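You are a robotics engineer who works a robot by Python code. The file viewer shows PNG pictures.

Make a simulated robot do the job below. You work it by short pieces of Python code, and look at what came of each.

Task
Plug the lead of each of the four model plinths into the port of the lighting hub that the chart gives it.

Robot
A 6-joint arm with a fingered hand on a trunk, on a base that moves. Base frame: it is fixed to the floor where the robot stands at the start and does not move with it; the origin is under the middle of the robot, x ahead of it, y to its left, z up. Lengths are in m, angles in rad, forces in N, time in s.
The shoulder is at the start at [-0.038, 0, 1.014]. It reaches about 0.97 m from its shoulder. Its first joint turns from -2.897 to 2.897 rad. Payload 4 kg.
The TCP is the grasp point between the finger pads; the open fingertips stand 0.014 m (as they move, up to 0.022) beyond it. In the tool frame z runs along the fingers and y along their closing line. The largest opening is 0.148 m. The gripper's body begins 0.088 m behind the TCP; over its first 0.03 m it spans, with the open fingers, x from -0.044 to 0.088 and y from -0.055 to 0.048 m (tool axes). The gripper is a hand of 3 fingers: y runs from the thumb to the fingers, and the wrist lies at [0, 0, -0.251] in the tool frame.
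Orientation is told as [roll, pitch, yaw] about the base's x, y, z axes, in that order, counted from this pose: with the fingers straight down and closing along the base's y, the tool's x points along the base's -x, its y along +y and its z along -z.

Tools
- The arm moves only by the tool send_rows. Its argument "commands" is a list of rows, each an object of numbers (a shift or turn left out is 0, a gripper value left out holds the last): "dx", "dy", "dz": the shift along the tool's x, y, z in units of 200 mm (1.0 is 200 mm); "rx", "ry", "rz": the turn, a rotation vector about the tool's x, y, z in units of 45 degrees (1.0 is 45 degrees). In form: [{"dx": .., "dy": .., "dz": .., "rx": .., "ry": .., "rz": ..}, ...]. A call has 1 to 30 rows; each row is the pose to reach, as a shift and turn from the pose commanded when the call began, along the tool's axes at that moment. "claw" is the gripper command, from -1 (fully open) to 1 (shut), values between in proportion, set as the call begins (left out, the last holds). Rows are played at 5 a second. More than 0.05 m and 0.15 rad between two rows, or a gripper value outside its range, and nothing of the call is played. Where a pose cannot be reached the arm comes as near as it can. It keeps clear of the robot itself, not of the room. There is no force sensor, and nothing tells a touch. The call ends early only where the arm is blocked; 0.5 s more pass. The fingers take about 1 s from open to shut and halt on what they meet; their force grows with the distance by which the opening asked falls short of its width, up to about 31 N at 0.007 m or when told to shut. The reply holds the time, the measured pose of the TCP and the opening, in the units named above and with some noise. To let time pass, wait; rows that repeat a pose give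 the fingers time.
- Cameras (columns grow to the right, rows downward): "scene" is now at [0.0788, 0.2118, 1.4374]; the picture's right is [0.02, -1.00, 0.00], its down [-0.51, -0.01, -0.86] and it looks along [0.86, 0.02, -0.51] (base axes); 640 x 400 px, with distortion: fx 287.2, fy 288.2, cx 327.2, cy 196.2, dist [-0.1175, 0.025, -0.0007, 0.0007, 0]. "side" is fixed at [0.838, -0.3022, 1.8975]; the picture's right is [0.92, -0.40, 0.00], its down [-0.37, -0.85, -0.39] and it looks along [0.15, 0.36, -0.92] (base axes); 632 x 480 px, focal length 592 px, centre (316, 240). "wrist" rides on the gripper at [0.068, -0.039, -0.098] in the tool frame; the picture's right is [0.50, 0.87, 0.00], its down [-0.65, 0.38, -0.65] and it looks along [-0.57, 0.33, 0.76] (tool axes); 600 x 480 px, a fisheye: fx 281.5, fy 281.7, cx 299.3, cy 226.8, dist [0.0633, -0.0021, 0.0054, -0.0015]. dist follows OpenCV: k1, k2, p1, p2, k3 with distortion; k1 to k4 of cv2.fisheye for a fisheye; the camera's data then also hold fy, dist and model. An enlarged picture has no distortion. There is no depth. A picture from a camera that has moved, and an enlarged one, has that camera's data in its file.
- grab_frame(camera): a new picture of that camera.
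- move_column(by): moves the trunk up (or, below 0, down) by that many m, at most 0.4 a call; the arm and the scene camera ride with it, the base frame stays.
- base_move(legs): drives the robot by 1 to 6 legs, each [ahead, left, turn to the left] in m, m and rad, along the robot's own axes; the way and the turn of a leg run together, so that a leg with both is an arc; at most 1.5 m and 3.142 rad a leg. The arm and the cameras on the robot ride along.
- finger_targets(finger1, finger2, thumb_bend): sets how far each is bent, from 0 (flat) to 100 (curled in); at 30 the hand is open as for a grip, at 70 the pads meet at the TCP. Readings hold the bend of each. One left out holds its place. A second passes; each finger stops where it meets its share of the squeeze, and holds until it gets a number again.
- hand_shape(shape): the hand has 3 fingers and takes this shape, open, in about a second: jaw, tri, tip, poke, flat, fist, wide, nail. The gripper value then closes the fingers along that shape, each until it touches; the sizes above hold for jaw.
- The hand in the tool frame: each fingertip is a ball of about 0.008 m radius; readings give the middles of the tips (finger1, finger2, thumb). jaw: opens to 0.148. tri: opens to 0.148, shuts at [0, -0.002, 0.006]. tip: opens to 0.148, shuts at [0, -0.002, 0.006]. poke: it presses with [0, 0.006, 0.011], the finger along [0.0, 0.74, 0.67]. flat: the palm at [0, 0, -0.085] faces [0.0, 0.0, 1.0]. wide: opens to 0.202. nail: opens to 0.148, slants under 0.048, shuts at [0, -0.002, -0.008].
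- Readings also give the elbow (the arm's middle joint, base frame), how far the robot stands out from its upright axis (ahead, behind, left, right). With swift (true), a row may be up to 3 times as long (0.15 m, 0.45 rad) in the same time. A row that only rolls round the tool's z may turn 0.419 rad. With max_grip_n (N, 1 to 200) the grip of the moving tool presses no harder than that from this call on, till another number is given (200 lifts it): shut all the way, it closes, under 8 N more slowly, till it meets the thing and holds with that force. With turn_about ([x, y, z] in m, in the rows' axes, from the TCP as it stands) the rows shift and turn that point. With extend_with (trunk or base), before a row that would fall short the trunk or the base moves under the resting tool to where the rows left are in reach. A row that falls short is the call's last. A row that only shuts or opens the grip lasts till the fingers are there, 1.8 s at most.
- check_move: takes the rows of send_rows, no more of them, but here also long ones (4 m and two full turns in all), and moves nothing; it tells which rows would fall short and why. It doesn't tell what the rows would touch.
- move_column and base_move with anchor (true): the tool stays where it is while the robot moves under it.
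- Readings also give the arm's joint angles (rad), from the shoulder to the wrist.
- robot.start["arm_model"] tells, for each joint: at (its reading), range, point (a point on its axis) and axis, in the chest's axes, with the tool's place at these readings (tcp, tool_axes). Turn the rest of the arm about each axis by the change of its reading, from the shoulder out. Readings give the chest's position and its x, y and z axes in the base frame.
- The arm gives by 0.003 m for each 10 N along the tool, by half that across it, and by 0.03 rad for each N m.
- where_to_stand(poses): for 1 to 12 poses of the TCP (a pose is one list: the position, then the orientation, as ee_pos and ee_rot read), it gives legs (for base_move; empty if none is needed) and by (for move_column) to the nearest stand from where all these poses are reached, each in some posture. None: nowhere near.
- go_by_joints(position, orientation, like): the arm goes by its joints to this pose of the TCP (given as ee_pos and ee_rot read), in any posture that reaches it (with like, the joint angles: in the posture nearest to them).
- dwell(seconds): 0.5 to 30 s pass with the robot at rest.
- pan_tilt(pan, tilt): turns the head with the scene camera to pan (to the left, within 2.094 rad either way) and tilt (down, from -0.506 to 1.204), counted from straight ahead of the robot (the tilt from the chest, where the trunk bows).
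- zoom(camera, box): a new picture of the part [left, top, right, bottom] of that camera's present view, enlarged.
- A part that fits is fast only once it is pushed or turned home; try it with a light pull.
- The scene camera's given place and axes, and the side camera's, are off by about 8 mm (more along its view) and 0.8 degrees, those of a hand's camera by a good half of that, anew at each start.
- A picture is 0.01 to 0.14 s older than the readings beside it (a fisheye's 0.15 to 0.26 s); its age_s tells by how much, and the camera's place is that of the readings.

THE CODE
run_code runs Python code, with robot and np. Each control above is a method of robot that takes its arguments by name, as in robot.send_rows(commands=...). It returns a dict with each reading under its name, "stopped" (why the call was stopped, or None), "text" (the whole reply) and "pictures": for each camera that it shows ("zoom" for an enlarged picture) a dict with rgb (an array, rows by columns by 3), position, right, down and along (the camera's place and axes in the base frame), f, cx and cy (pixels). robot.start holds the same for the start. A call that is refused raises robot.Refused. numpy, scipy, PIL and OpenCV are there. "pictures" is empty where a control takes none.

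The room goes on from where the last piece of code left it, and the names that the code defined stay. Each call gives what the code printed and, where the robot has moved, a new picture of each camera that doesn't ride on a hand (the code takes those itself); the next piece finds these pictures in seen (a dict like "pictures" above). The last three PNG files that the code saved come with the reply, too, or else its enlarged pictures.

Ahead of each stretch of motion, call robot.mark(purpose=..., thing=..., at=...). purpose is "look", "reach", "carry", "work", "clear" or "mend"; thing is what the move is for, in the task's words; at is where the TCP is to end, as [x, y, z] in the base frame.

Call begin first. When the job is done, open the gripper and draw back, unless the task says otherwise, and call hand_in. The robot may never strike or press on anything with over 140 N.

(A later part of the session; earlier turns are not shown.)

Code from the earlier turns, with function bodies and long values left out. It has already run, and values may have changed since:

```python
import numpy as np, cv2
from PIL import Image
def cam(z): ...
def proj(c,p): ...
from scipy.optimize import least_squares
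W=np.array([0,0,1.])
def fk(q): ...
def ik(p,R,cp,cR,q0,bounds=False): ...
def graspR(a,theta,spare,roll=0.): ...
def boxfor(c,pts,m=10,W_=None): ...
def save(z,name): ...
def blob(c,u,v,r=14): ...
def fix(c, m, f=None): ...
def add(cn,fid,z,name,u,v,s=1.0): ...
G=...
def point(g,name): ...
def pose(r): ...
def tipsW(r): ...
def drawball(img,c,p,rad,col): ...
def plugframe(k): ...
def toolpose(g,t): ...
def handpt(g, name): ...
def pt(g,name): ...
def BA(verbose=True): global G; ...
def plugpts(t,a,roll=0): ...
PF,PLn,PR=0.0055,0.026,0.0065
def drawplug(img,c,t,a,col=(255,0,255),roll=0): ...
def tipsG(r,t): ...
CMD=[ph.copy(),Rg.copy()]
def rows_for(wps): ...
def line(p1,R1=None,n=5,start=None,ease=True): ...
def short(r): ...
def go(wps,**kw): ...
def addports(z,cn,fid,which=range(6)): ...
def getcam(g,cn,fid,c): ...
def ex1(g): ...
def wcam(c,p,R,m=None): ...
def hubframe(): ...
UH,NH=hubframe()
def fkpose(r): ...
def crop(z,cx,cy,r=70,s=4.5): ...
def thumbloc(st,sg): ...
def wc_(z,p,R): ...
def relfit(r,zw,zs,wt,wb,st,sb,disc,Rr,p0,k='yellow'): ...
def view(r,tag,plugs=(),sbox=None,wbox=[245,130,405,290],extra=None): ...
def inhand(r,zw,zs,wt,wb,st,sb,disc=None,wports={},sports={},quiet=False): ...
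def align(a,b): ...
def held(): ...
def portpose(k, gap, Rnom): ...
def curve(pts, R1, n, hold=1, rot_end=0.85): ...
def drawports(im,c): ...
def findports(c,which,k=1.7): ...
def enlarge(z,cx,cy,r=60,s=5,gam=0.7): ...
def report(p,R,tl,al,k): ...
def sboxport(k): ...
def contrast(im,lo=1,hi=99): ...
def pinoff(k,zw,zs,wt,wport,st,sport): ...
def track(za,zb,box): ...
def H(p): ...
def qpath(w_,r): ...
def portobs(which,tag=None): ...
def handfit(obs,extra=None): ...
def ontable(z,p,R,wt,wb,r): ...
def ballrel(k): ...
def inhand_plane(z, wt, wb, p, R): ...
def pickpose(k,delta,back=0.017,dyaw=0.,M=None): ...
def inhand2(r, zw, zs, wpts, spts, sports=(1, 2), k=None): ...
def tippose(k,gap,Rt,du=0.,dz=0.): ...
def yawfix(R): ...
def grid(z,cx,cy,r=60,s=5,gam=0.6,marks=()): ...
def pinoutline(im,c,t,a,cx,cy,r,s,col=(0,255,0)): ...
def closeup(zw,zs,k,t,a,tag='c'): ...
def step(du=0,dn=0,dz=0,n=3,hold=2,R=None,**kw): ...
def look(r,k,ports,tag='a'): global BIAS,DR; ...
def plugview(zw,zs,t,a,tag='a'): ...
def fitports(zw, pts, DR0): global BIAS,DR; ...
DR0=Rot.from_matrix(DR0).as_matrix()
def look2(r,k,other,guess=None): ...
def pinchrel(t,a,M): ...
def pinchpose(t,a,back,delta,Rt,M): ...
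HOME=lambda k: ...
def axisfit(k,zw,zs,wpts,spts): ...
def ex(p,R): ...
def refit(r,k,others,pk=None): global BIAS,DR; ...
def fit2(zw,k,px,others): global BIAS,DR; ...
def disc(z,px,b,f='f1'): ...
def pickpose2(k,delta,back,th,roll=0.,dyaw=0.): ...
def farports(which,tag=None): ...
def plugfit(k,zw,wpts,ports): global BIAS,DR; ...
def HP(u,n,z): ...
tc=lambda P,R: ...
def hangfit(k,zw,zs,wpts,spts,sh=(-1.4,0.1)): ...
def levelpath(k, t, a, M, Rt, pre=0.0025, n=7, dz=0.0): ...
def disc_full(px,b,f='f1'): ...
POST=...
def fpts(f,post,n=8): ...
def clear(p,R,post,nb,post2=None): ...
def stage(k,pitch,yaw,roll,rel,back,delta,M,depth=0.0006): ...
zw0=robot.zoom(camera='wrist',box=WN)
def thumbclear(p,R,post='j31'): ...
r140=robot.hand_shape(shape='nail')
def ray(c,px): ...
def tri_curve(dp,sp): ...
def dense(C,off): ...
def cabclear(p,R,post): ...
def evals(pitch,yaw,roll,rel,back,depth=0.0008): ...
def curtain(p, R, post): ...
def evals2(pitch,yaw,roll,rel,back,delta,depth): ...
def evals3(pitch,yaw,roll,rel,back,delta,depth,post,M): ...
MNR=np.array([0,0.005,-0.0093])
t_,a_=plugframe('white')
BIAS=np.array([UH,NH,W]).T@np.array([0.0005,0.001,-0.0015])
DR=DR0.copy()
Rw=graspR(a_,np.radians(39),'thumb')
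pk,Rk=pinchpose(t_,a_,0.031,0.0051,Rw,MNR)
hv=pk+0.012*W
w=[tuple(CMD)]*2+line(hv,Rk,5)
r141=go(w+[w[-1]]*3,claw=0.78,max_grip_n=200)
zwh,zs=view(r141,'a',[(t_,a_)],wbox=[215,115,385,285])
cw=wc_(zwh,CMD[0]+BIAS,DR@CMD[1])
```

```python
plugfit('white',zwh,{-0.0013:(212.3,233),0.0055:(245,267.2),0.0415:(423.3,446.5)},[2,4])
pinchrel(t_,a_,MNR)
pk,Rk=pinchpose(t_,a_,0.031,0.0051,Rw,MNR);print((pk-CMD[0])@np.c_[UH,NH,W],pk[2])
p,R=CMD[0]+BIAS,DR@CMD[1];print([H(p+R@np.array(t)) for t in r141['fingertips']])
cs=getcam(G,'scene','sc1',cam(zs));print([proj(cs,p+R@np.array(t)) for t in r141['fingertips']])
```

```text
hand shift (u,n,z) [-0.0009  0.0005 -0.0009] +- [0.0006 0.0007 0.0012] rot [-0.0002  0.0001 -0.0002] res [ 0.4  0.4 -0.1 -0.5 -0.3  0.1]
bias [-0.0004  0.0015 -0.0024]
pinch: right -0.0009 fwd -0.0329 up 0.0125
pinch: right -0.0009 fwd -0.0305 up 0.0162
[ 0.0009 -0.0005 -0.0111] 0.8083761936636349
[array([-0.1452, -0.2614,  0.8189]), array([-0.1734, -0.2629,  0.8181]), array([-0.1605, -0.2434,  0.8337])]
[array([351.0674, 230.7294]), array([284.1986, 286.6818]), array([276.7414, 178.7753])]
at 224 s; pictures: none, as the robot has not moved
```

```python
w=line(pk+0.0005*W+0.0003*UH,Rk,4)
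r142=go(w+[w[-1]]*3,max_grip_n=6)
WW=[215,115,385,285]
zw,zs=view(r142,'a',[(t_,a_)],wbox=WW)
print(r142['ee_pos'],'f1 shift',track(zwh,zw,(520,245,595,335)),'f2',track(zwh,zw,(240,480,340,595)),'thumb',track(zwh,zw,(5,250,75,350)))
cw=wc_(zw,CMD[0]+BIAS,DR@CMD[1])
for d in (-0.0013,0.0055,0.0315,0.0415): print(d,proj(cw,t_-d*a_))
pinchrel(t_,a_,MNR)
```

```text
t 225.3 stop None ee-cmd [-0.0003  0.0009 -0.0004] rot [ 0.0009 -0.0002  0.0006] bend [71.0, 71.0, 59.0] tips [[0.0144, 0.0071, -0.0082], [-0.0145, 0.0076, -0.0089]] q [0.049, 0.346, 0.0, 2.255, 2.016, 0.461, 0.511]
Traceback (most recent call last):
  File "code238", line 5, in <module>
    print(r142['ee_pos'],'f1 shift',track(zwh,zw,(520,245,595,335)),'f2',track(zwh,zw,(240,480,340,595)),'thumb',track(zwh,zw,(5,250,75,350)))
                                                                         ~~~~~^^^^^^^^^^^^^^^^^^^^^^^^^^
  File "code51", line 4, in track
    dx=0.5*(m[y,x-1]-m[y,x+1])/(m[y,x-1]-2*m[y,x]+m[y,x+1]);dy=0.5*(m[y-1,x]-m[y+1,x])/(m[y-1,x]-2*m[y,x]+m[y+1,x])
                                                                             ~^^^^^^^
IndexError: index 486 is out of bounds for axis 0 with size 486
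at 225 s; pictures: scene, side, a_w.png, a_s.png
```

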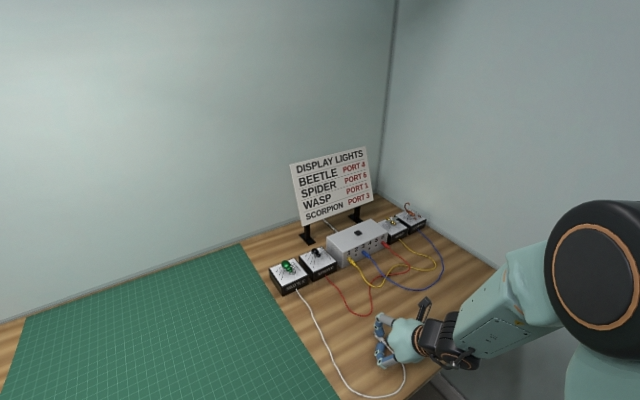

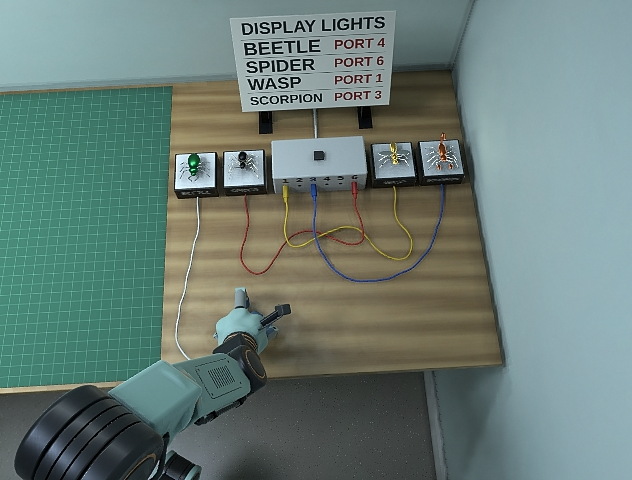

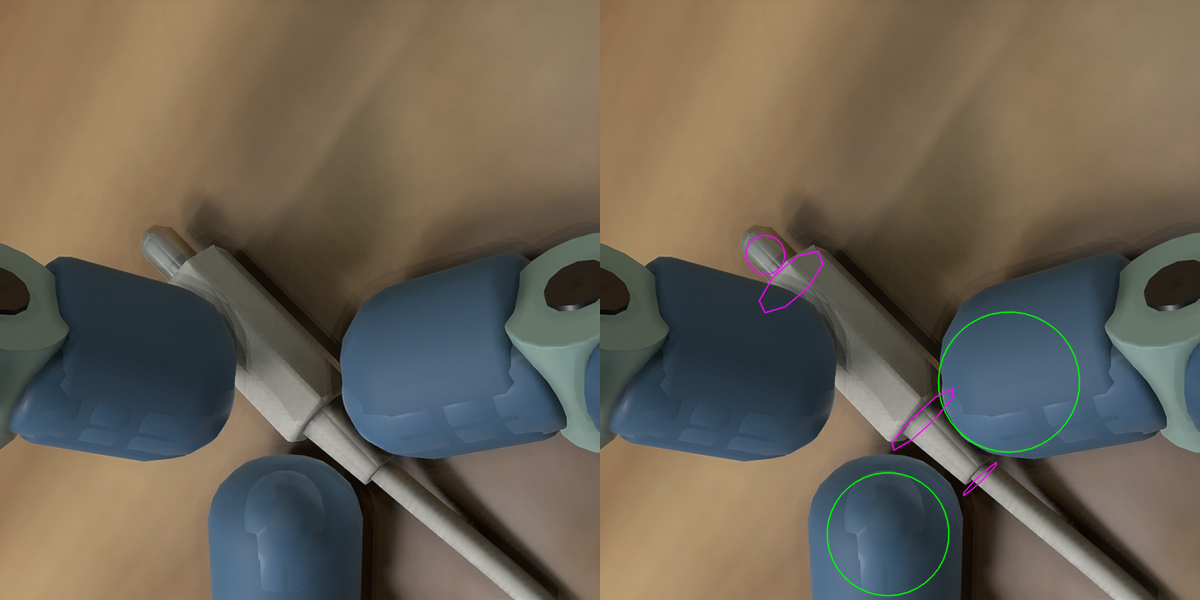

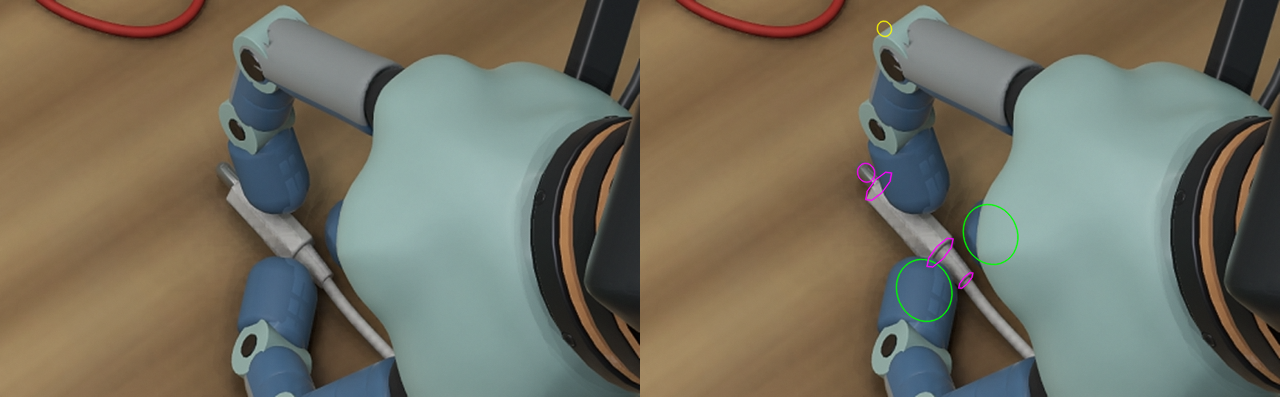

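```python
print('f1 shift',track(zwh,zw,(520,245,590,335)),'f2',track(zwh,zw,(205,450,375,560)),'thumb',track(zwh,zw,(5,250,75,350)))
cw=wc_(zw,CMD[0]+BIAS,DR@CMD[1])
for d in (-0.0013,0.0055,0.0315,0.0415): print(d,proj(cw,t_-d*a_))
Image.fromarray(np.hstack([grid(zw,185,265,60,5,1.0,marks=[proj(cw,t_-d*a_) for d in (-0.0013,0.0055)]),grid(zw,345,445,60,5,0.8,marks=[proj(cw,t_-d*a_) for d in (0.0315,0.0415)])])).save('g.png')
```

```text
f1 shift [-1.7899 -1.1282] f2 [-19.5856  17.6067] thumb [ 0.2127 -0.785 ]
-0.0013 [158.8456 247.9421]
0.0055 [191.1647 281.7381]
0.0315 [322.5551 419.1326]
0.0415 [376.6677 475.7179]
at 225 s; pictures: g.png
```

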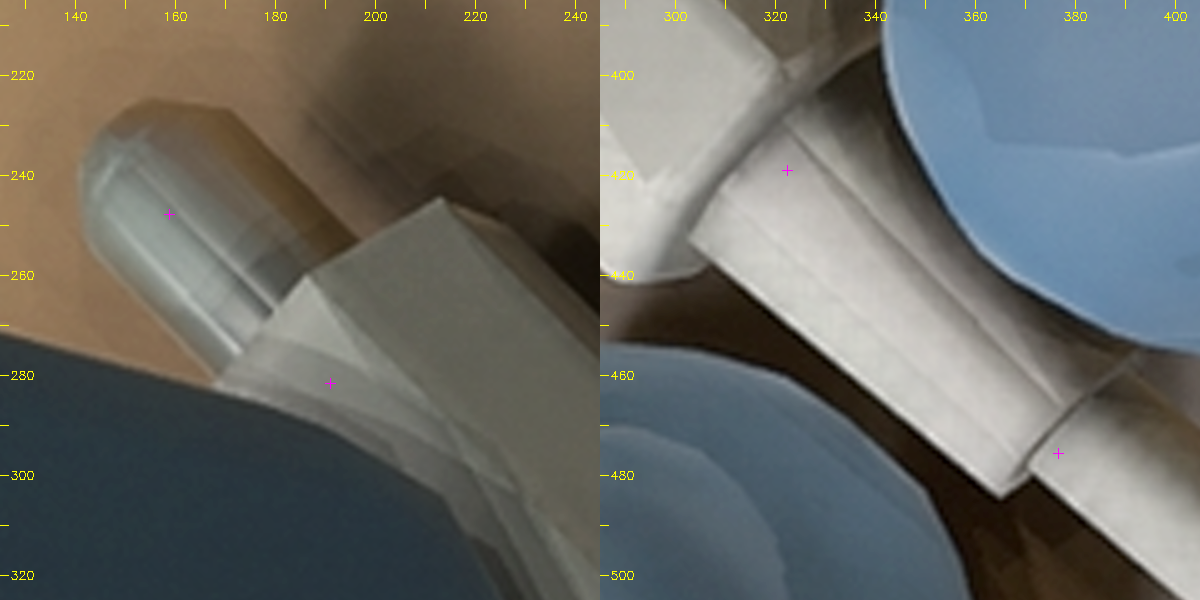

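```python
w=line(CMD[0]-0.0019*W+0.0003*NH,None,4,ease=False)
r143=go(w+[w[-1]]*3,claw=0.965,max_grip_n=6)
zw0,zs0=view(r143,'a',[(t_,a_)],wbox=WW);print(r143['fingertips'],r143['width'])
```

```text
t 227.5 stop None ee-cmd [-0.      0.0011  0.0015] rot [ 0.0009 -0.0002  0.0006] bend [73.0, 73.0, 63.0] tips [[0.0094, 0.0048, -0.0084], [-0.0108, 0.0049, -0.008]] q [0.049, 0.349, 0.0, 2.253, 2.019, 0.463, 0.508]
[[0.0094, 0.0048, -0.0084], [-0.0108, 0.0049, -0.008], [0.0004, -0.0084, -0.0108]] 0.0054
at 228 s; pictures: scene, side, a_w.png, a_s.png
```

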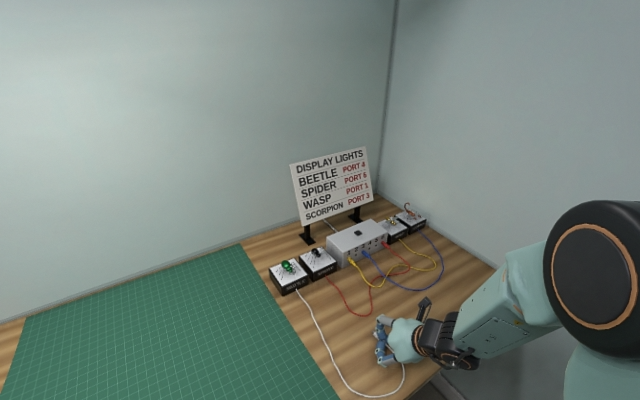

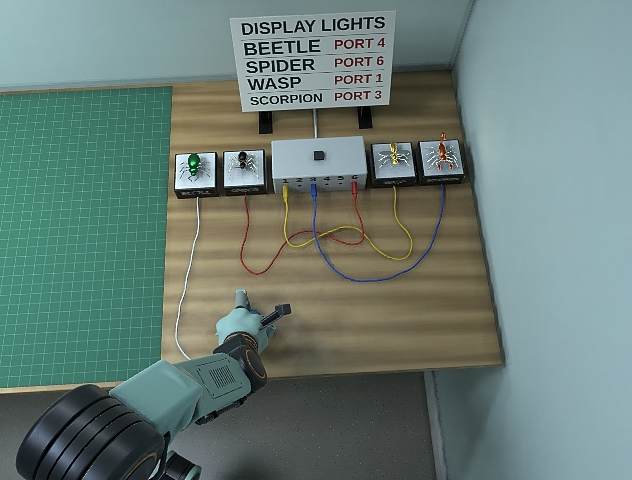

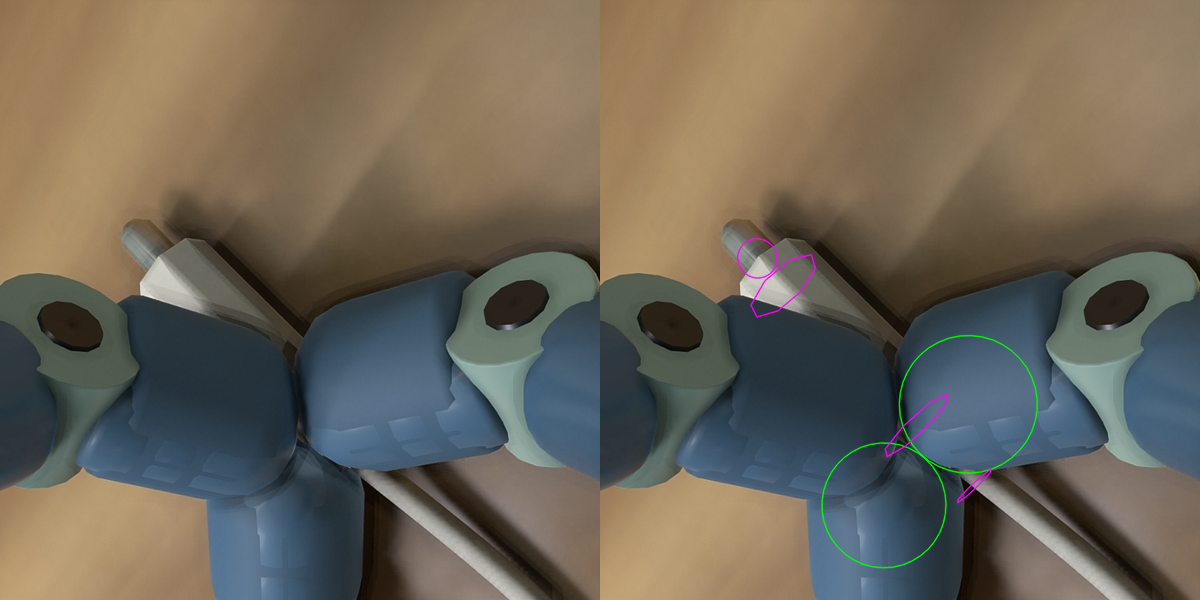

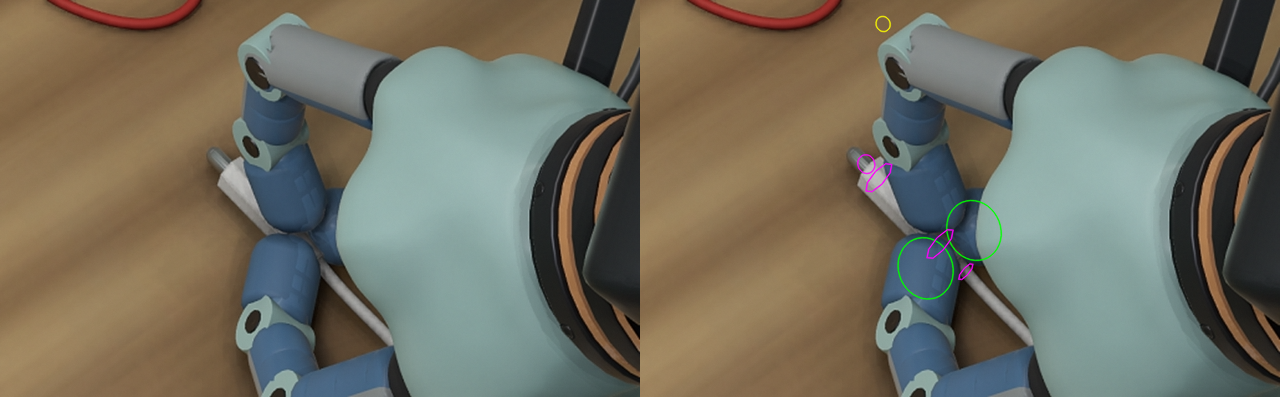

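```python
robot.mark(purpose='carry',thing='beetle lead plug (white)',at=[float(x) for x in point(G,'p4')-0.04*NH])
r144=step(0,0,0.011,n=3,hold=3)
zw,zs=view(r144,'a',wbox=WW);print(r144['fingertips'],r144['width'])
Image.fromarray(np.hstack([cam(zw0)['rgb'],cam(zw)['rgb']])).save('a_w.png')
```

```text
t 228.8 stop None ee-cmd [-0.0006 -0.0001 -0.0003] rot [ 0.0003 -0.0021  0.0006] bend [74.0, 74.0, 63.0] tips [[0.009, 0.0044, -0.0093], [-0.0087, 0.0046, -0.0083]] q [0.047, 0.325, 0.0, 2.251, 1.974, 0.45, 0.559]
[[0.009, 0.0044, -0.0093], [-0.0087, 0.0046, -0.0083], [-0.0003, -0.0076, -0.0102]] 0.0046
at 229 s; pictures: scene, side, a_s.png, a_w.png
```

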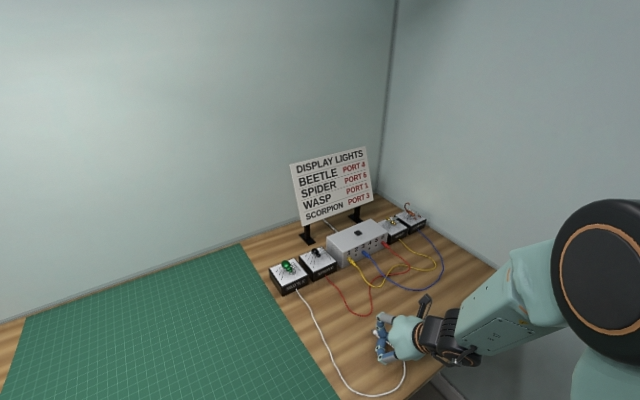

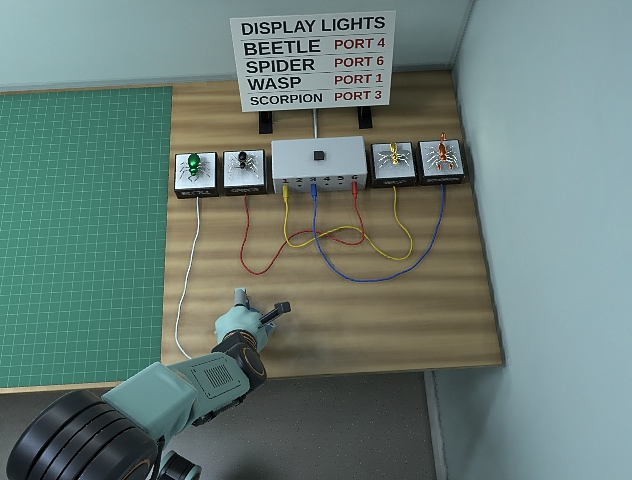

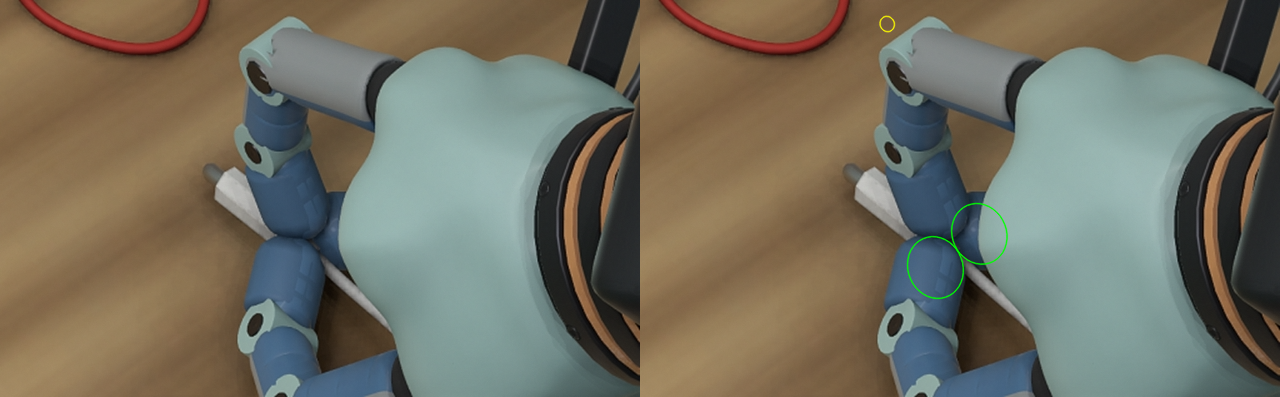

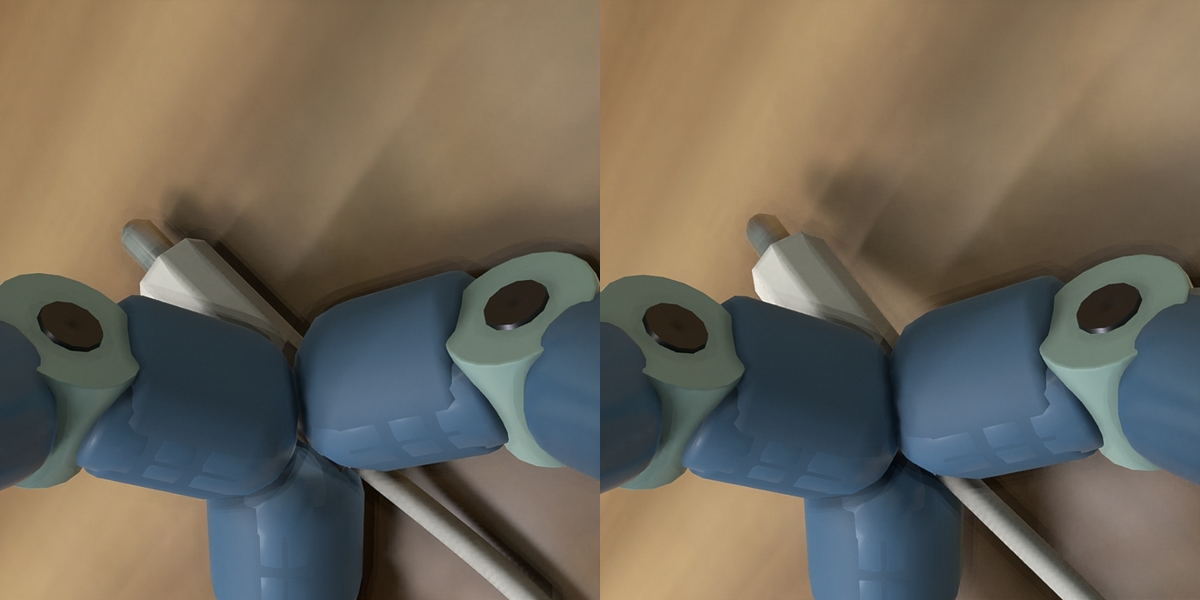

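```python
zs2=robot.zoom(camera='scene',box=[365,330,405,365]);cs=getcam(G,'scene','sc1',cam(zs2))
Image.fromarray(np.hstack([grid(zw,185,255,60,5,1.0),grid(zw,385,510,75,4,0.8)])).save('g.png')
Image.fromarray(np.hstack([grid(zs,230,190,37.5,8,0.9),grid(zs,345,290,50,6,0.8)])).save('h.png')
save(zs2,'s.png')
```

```text
at 229 s; pictures: g.png, h.png, s.png
```

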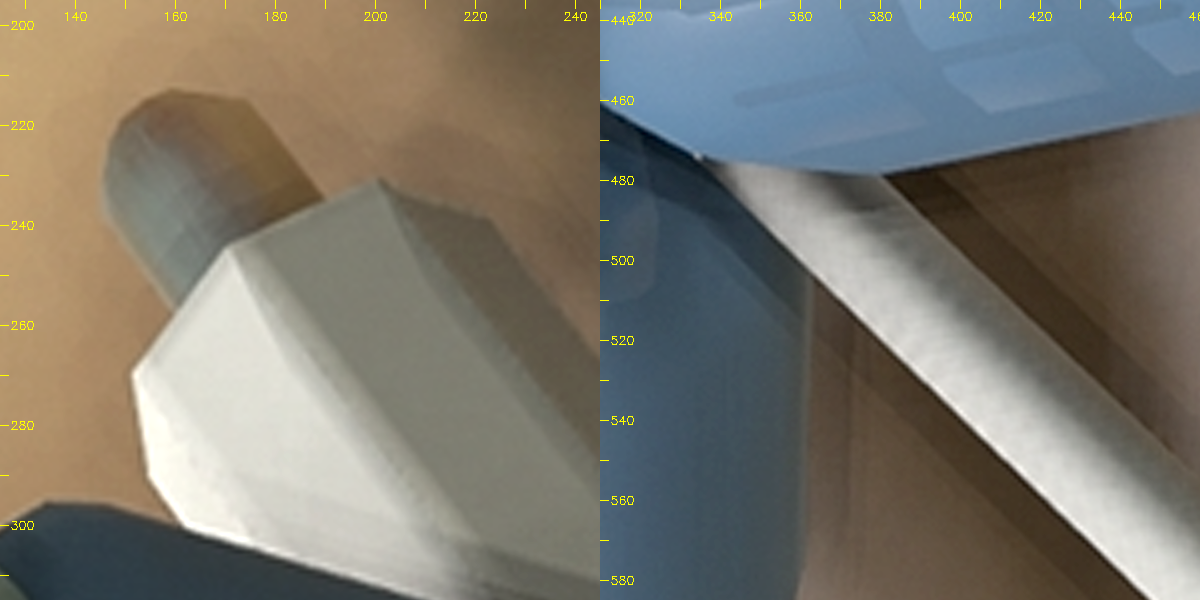

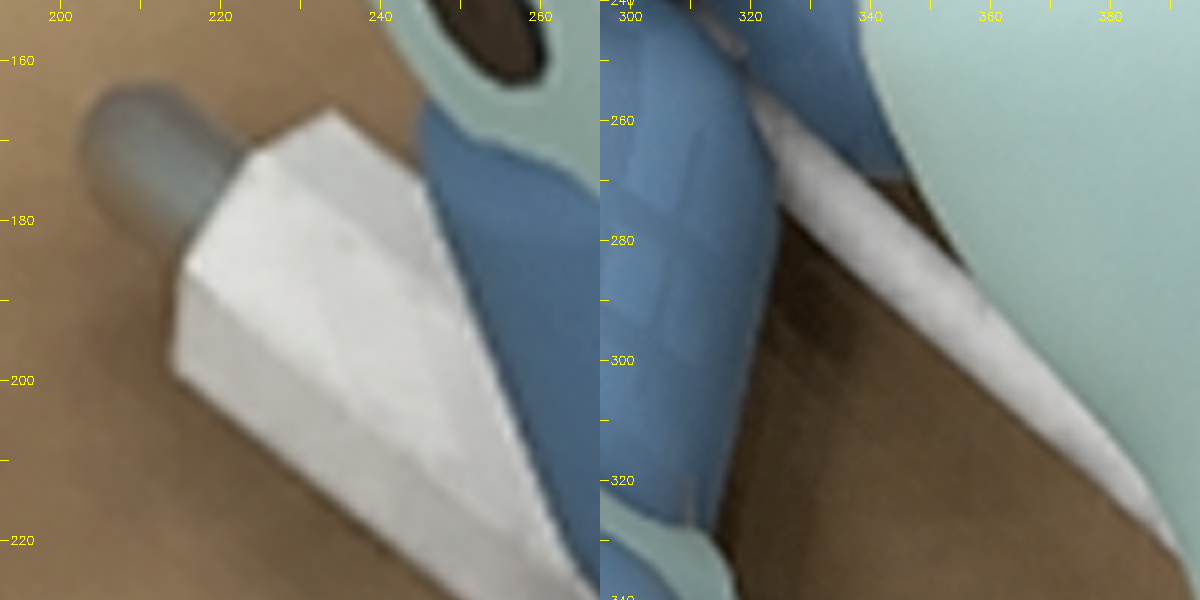

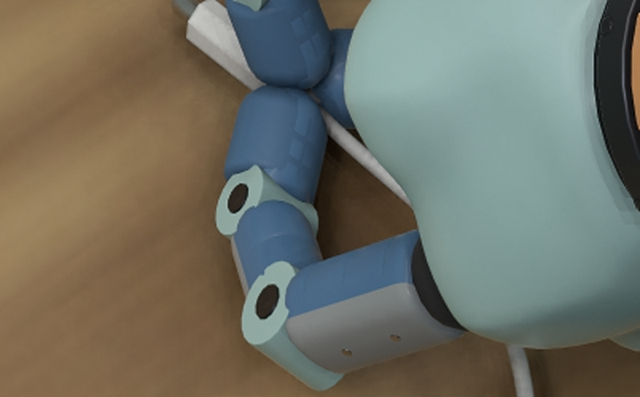

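```python
def inhand3(r,zw,zs,wpts,spts,sh=(0,0),M=None):
    p,R=CMD[0]+BIAS,DR@CMD[1];cw=wc_(zw,p,R);cs=getcam(G,'scene','sc1',cam(zs));sh=np.array(sh,float)
    t0=p+R@np.array([0,-0.022,0.015])
    un=lambda x:(t0+x[:3],np.cos(x[4])*(np.cos(x[3])*NH-np.sin(x[3])*UH)+np.sin(x[4])*W)
    def f(x):
        t,a=un(x);o=[]
        for d,px in wpts.items(): o+=list((proj(cw,t-d*a)-px[:2])/(px[2] if len(px)>2 else 2))
        for d,px in spts.items(): o+=list((proj(cs,t-d*a)+sh+x[5:7]-px[:2])/(px[2] if len(px)>2 else 1))
        return np.r_[o,x[5:7]/1.5]
    s=least_squares(f,np.zeros(7),x_scale=0.001);t,a=un(s.x);C=np.sqrt(np.diag(np.linalg.inv(s.jac.T@s.jac)))
    TL_,AL_=R.T@(t-p),R.T@a;sd=np.array([1.,0,0]);sd-=AL_*(sd@AL_);sd/=np.linalg.norm(sd);up=np.cross(sd,AL_)
    print('yaw %.1f pitch %.1f'%tuple(np.degrees(s.x[3:5])),'+-',np.round(np.degrees(C[3:5]),1),'rel %.1f'%np.degrees(np.arctan2(AL_[2],-AL_[1])),'res',np.round(s.fun,1),'tip',H(t))
    for tp in r['fingertips']:
        d=np.array(tp)-(TL_-PF*AL_);print('    ball: right %.4f fwd %.4f up %.4f'%(d@sd,d@AL_,d@up))
    return TL_,AL_
BIAS=BIAS+np.c_[UH,NH,W]@np.array([-0.0004,-0.0004,0])
TL,AL=inhand3(r144,zw,zs,{-0.0013:(160.3,226.5),0.0055:(188.5,264),0.0415:(348,462,4)},{-0.0013:(210.5,171.5,1.5),0.0055:(224.2,182.5),0.0415:(317,252,4)},sh=(0,1))
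plugview(zw,zs,*held())
```

```text
yaw 3.7 pitch -10.1 +- [1.  1.2] rel 49.1 res [ 0.5  1.6 -0.8 -1.2 -1.6 -1.8 -0.6 -1.1  1.6  1.1 -0.4  2.  -1.6 -1.2] tip [-0.1615 -0.2212  0.8094]
    ball: right 0.0091 fwd -0.0360 up 0.0034
    ball: right -0.0086 fwd -0.0349 up 0.0026
    ball: right 0.0000 fwd -0.0286 up 0.0131
at 229 s; pictures: a_v.png
```

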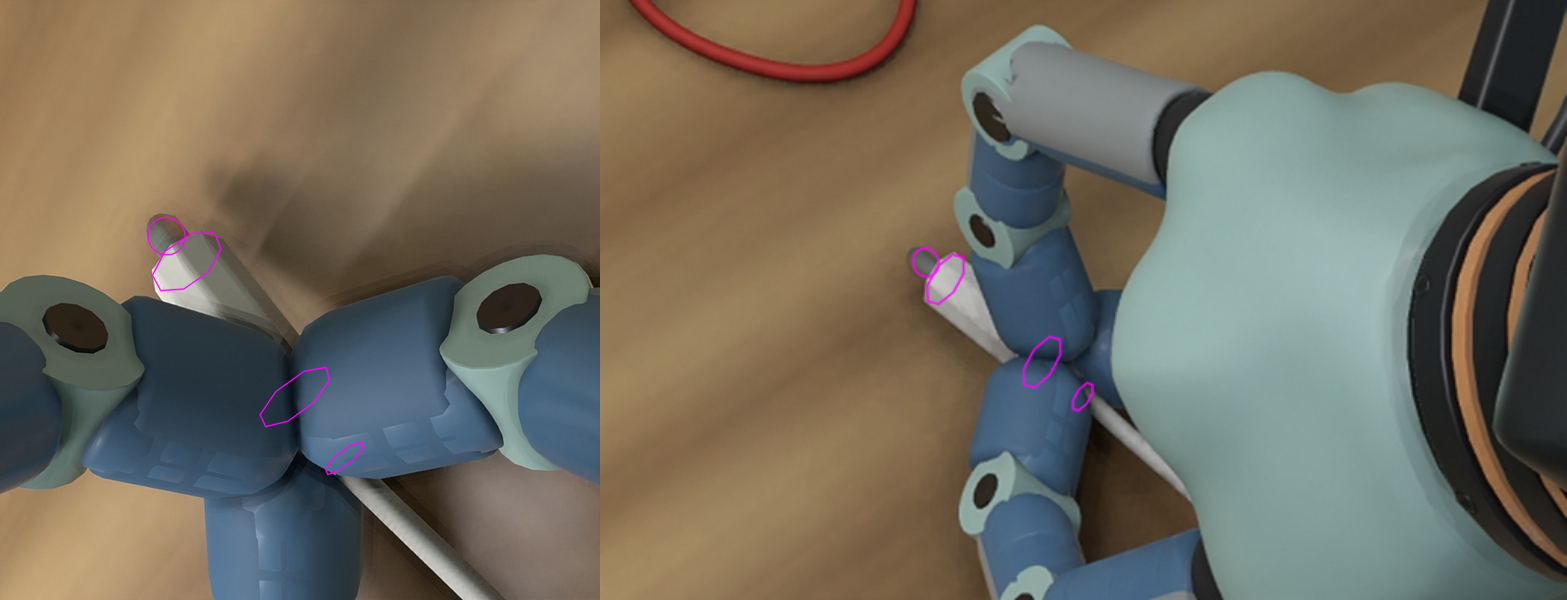

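```python
zw1=zw
r145=robot.finger_targets(thumb_bend=30);short(r145)
zw,zs=view(r145,'a',wbox=WW);print(r145['fingertips'])
print('nose shift',track(zw1,zw,(140,205,230,280)))
plugview(zw,zs,*held())
```

```text
t 229.8 stop None ee-cmd [-0.0005 -0.0001 -0.0003] rot [ 0.0003 -0.0021  0.0006] bend [74.0, 74.0, 59.0] tips [[0.0076, 0.0026, -0.0075], [-0.0087, 0.0046, -0.0083]] q [0.047, 0.325, 0.0, 2.251, 1.976, 0.45, 0.559]
[[0.0076, 0.0026, -0.0075], [-0.0087, 0.0046, -0.0083], [0.0003, -0.0229, 0.0001]]
nose shift [  49.2941 -186.8039]
at 230 s; pictures: scene, side, a_w.png, a_s.png, a_v.png
```

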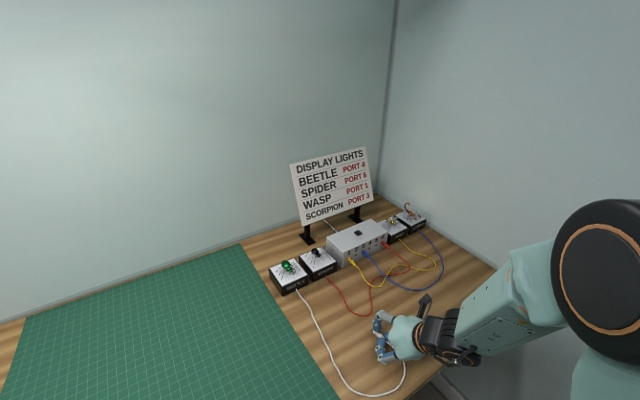

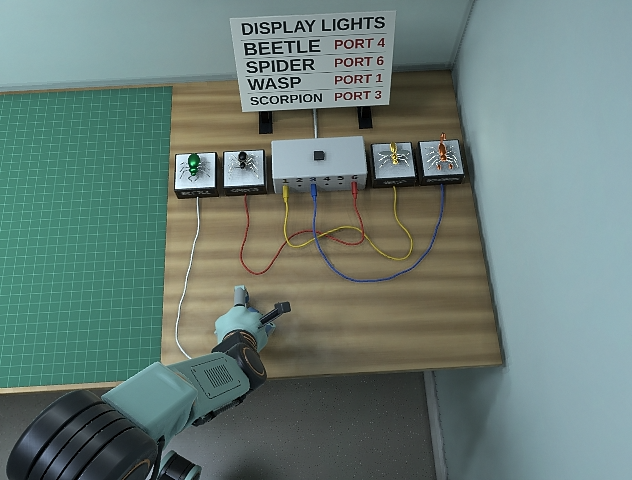

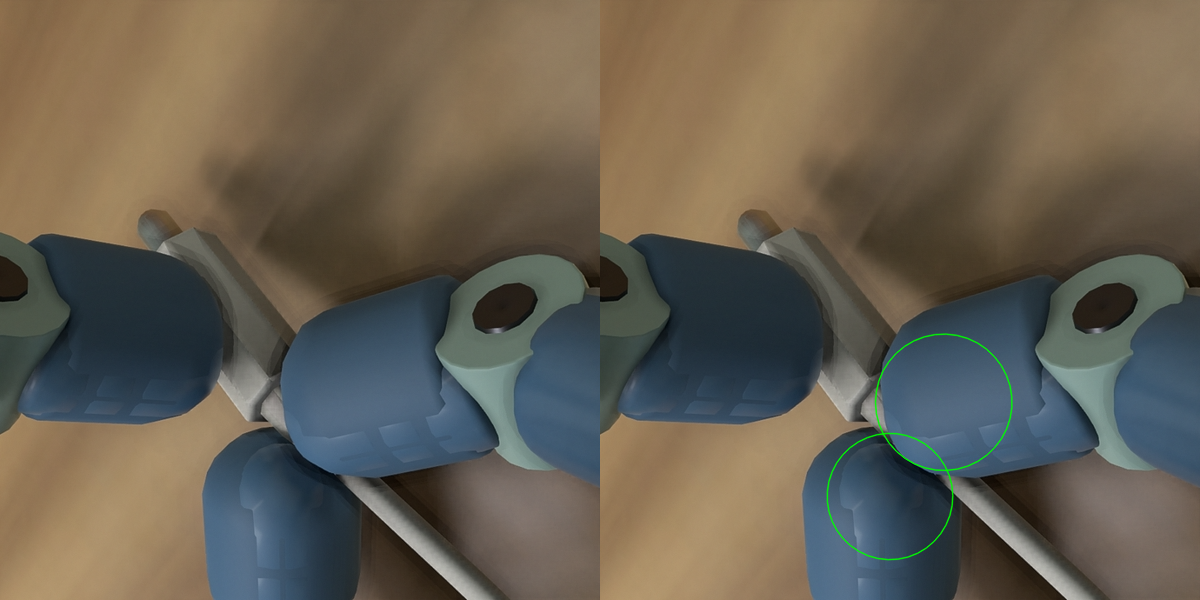

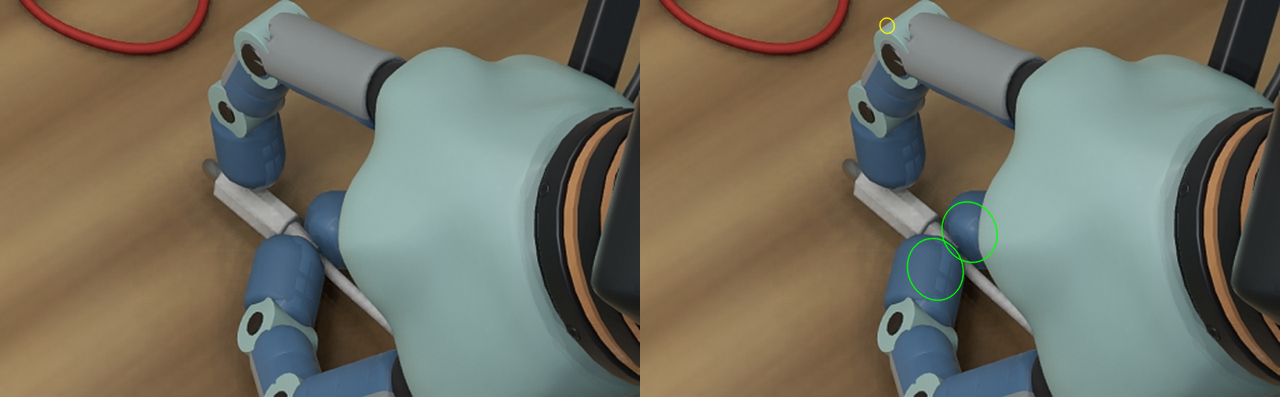

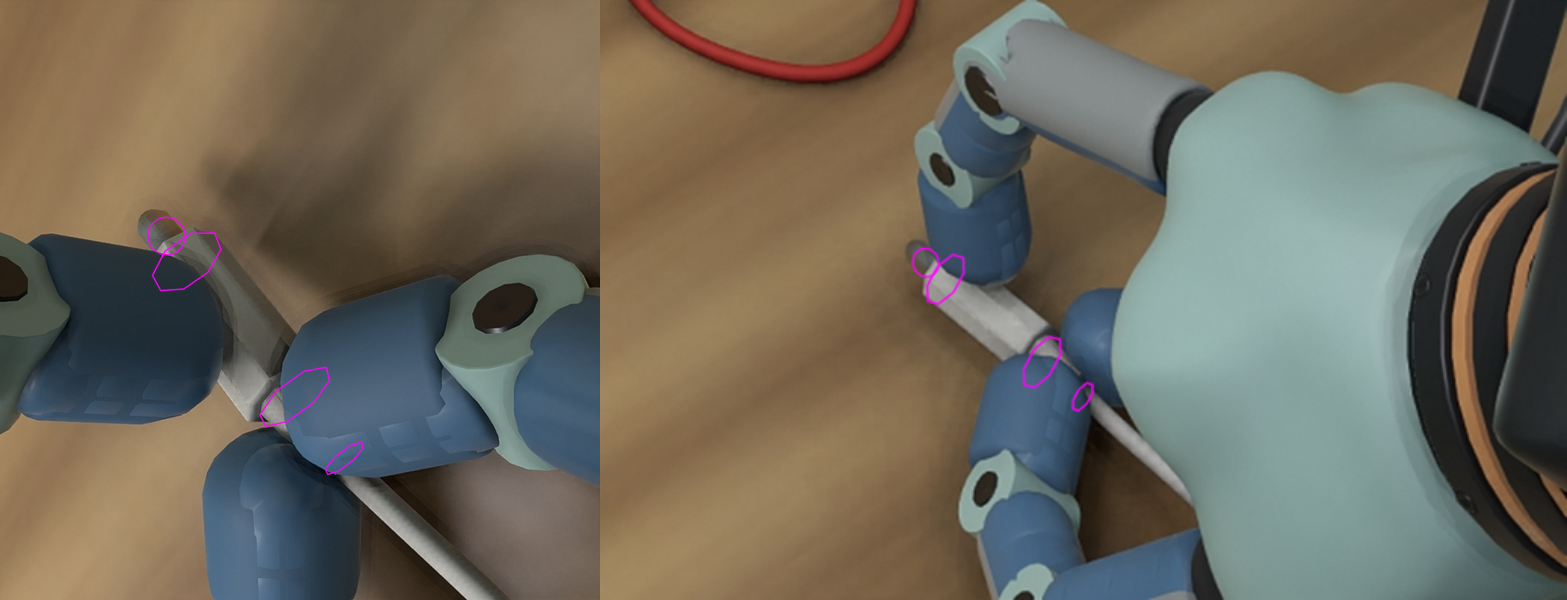

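```python
POST['nailr']=[(0.0098,-0.0088),(0.0311,-0.0128),(0.0517,-0.0413),(0.034,-0.093)]
MNR=np.array([0,0.0042,-0.0086])
for back,depth,pitches,yaws in ((0.0355,0.001,(0,3,6),(0,3,6)),(0.0355,0.004,(0,3),(0,3)),(0.031,0.004,(0,),(0,)),(0.031,0.008,(0,),(0,))):
  for rel in (45,49,53):
    res=[]
    for pitch in pitches:
      for yaw in yaws:
        for roll in (12,16,20,22,24,26,28,30,32):
            e=evals3(pitch,yaw,roll,rel,back,0.003,depth,'nailr',MNR);res.append((min(e['top'],e['btn'],e['bench'],e['nb3'],e['nb6'],e['cb']+4,e['cr']+8),pitch,yaw,roll,e))
    r=max(res,key=lambda r:r[0]);print(back,depth,'rel',rel,' %.1f pitch %d yaw %d roll %d'%r[:4],{k:round(float(v),1) for k,v in r[4].items()})
tcr=lambda P,R:P-DR@R@MNR-BIAS
Rm=DR.T@graspR(NH,np.radians(47),'thumb',np.radians(6))
w=curve([tcr(HP(-0.13,-0.259,0.824),Rm),tcr(HP(-0.04,-0.243,0.828),Rm)],Rm,11,hold=3)
qpath(w,r145)
```

```text
0.0355 0.001 rel 45  3.7 pitch 0 yaw 6 roll 12 {'top': 3.7, 'btn': 6.1, 'bench': 17.0, 'nb3': 9.7, 'nb6': 17.0, 'cb': -0.3, 'cr': 1.0}
0.0355 0.001 rel 49  6.0 pitch 0 yaw 6 roll 20 {'top': 6.2, 'btn': 15.1, 'bench': 12.7, 'nb3': 10.3, 'nb6': 19.4, 'cb': 2.0, 'cr': -1.5}
0.0355 0.001 rel 53  7.9 pitch 0 yaw 6 roll 26 {'top': 8.0, 'btn': 23.3, 'bench': 8.3, 'nb3': 10.8, 'nb6': 22.3, 'cb': 3.9, 'cr': 0.8}
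0.0355 0.004 rel 45  2.8 pitch 0 yaw 3 roll 16 {'top': 2.9, 'btn': 8.8, 'bench': 15.2, 'nb3': 5.5, 'nb6': 19.2, 'cb': -1.2, 'cr': 2.3}
0.0355 0.004 rel 49  4.8 pitch 0 yaw 3 roll 24 {'top': 4.8, 'btn': 18.0, 'bench': 11.1, 'nb3': 6.5, 'nb6': 22.2, 'cb': 1.6, 'cr': 3.1}
0.0355 0.004 rel 53  6.7 pitch 0 yaw 3 roll 28 {'top': 7.0, 'btn': 24.8, 'bench': 6.8, 'nb3': 6.9, 'nb6': 24.5, 'cb': 2.7, 'cr': 5.2}
0.031 0.004 rel 45  1.2 pitch 0 yaw 0 roll 22 {'top': 1.2, 'btn': 14.2, 'bench': 12.6, 'nb3': 1.5, 'nb6': 21.0, 'cb': -0.2, 'cr': 4.8}
0.031 0.004 rel 49  2.8 pitch 0 yaw 0 roll 28 {'top': 3.1, 'btn': 21.6, 'bench': 9.2, 'nb3': 2.8, 'nb6': 24.1, 'cb': 1.8, 'cr': 7.1}
0.031 0.004 rel 53  3.5 pitch 0 yaw 0 roll 32 {'top': 5.0, 'btn': 28.0, 'bench': 3.9, 'nb3': 3.5, 'nb6': 26.9, 'cb': 2.8, 'cr': 9.5}
0.031 0.008 rel 45  0.1 pitch 0 yaw 0 roll 24 {'top': 0.5, 'btn': 15.8, 'bench': 11.8, 'nb3': 0.1, 'nb6': 19.1, 'cb': 0.1, 'cr': 3.8}
0.031 0.008 rel 49  1.8 pitch 0 yaw 0 roll 30 {'top': 2.2, 'btn': 22.8, 'bench': 7.7, 'nb3': 1.8, 'nb6': 22.7, 'cb': 2.1, 'cr': 6.3}
0.031 0.008 rel 53  1.8 pitch 0 yaw 0 roll 32 {'top': 5.0, 'btn': 27.3, 'bench': 3.9, 'nb3': 1.8, 'nb6': 24.8, 'cb': 2.2, 'cr': 8.3}
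[0.06 0.33 2.25 1.95 0.46 0.57] 0.0 pinch [-0.1548 -0.2639  0.8168] thumb [-0.1574 -0.1848  0.8642]
[0.08 0.33 2.23 1.92 0.48 0.6 ] 0.0 pinch [-0.1468 -0.2634  0.8186] thumb [-0.1487 -0.1849  0.8668]
[0.11 0.34 2.21 1.88 0.51 0.64] 0.0 pinch [-0.1356 -0.2625  0.8206] thumb [-0.1366 -0.1847  0.87  ]
[0.15 0.36 2.18 1.83 0.55 0.67] 0.0 pinch [-0.1222 -0.2612  0.8216] thumb [-0.122  -0.1843  0.8725]
[0.18 0.38 2.15 1.8  0.58 0.7 ] 0.0 pinch [-0.1074 -0.2594  0.8224] thumb [-0.1059 -0.1835  0.8748]
[0.21 0.41 2.11 1.76 0.62 0.74] 0.0 pinch [-0.0921 -0.257   0.8231] thumb [-0.0892 -0.1823  0.877 ]
[0.24 0.43 2.07 1.73 0.65 0.77] 0.0 pinch [-0.0773 -0.2543  0.8235] thumb [-0.073  -0.1808  0.8789]
[0.26 0.46 2.03 1.7  0.68 0.8 ] 0.0 pinch [-0.0638 -0.2515  0.8237] thumb [-0.0583 -0.179   0.8804]
[0.28 0.48 2.   1.68 0.7  0.82] 0.0 pinch [-0.0526 -0.249   0.8239] thumb [-0.0466 -0.1769  0.881 ]
[0.29 0.49 1.97 1.65 0.7  0.85] 0.0 pinch [-0.0445 -0.247   0.8239] thumb [-0.0385 -0.1749  0.8811]
[0.29 0.49 1.96 1.64 0.7  0.86] 0.0 pinch [-0.0405 -0.246   0.8239] thumb [-0.0345 -0.1739  0.8811]
[0.29 0.49 1.96 1.64 0.7  0.86] 0.0 pinch [-0.0405 -0.246   0.8239] thumb [-0.0345 -0.1739  0.8811]
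[0.29 0.49 1.96 1.64 0.7  0.86] 0.0 pinch [-0.0405 -0.246   0.8239] thumb [-0.0345 -0.1739  0.8811]
[0.29 0.49 1.96 1.64 0.7  0.86] 0.0 pinch [-0.0405 -0.246   0.8239] thumb [-0.0345 -0.1739  0.8811]
at 230 s; pictures: none, as the robot has not moved
```

```python
r146=go(w,max_grip_n=20)
zw2=zw
zw,zs=view(r146,'a',wbox=WW);print(r146['fingertips'])
plugview(zw,zs,*held())
```

```text
t 232.7 stop None ee-cmd [-0.0014 -0.0008 -0.0002] rot [-0.0011 -0.0033 -0.0048] bend [74.0, 74.0, 30.0] tips [[0.0076, 0.0026, -0.0075], [-0.0087, 0.0046, -0.0083]] q [0.288, 0.489, 0.0, 1.965, 1.648, 0.698, 0.855]
[[0.0076, 0.0026, -0.0075], [-0.0087, 0.0046, -0.0083], [0.0001, -0.0718, 0.0084]]
at 233 s; pictures: scene, side, a_w.png, a_s.png, a_v.png
```

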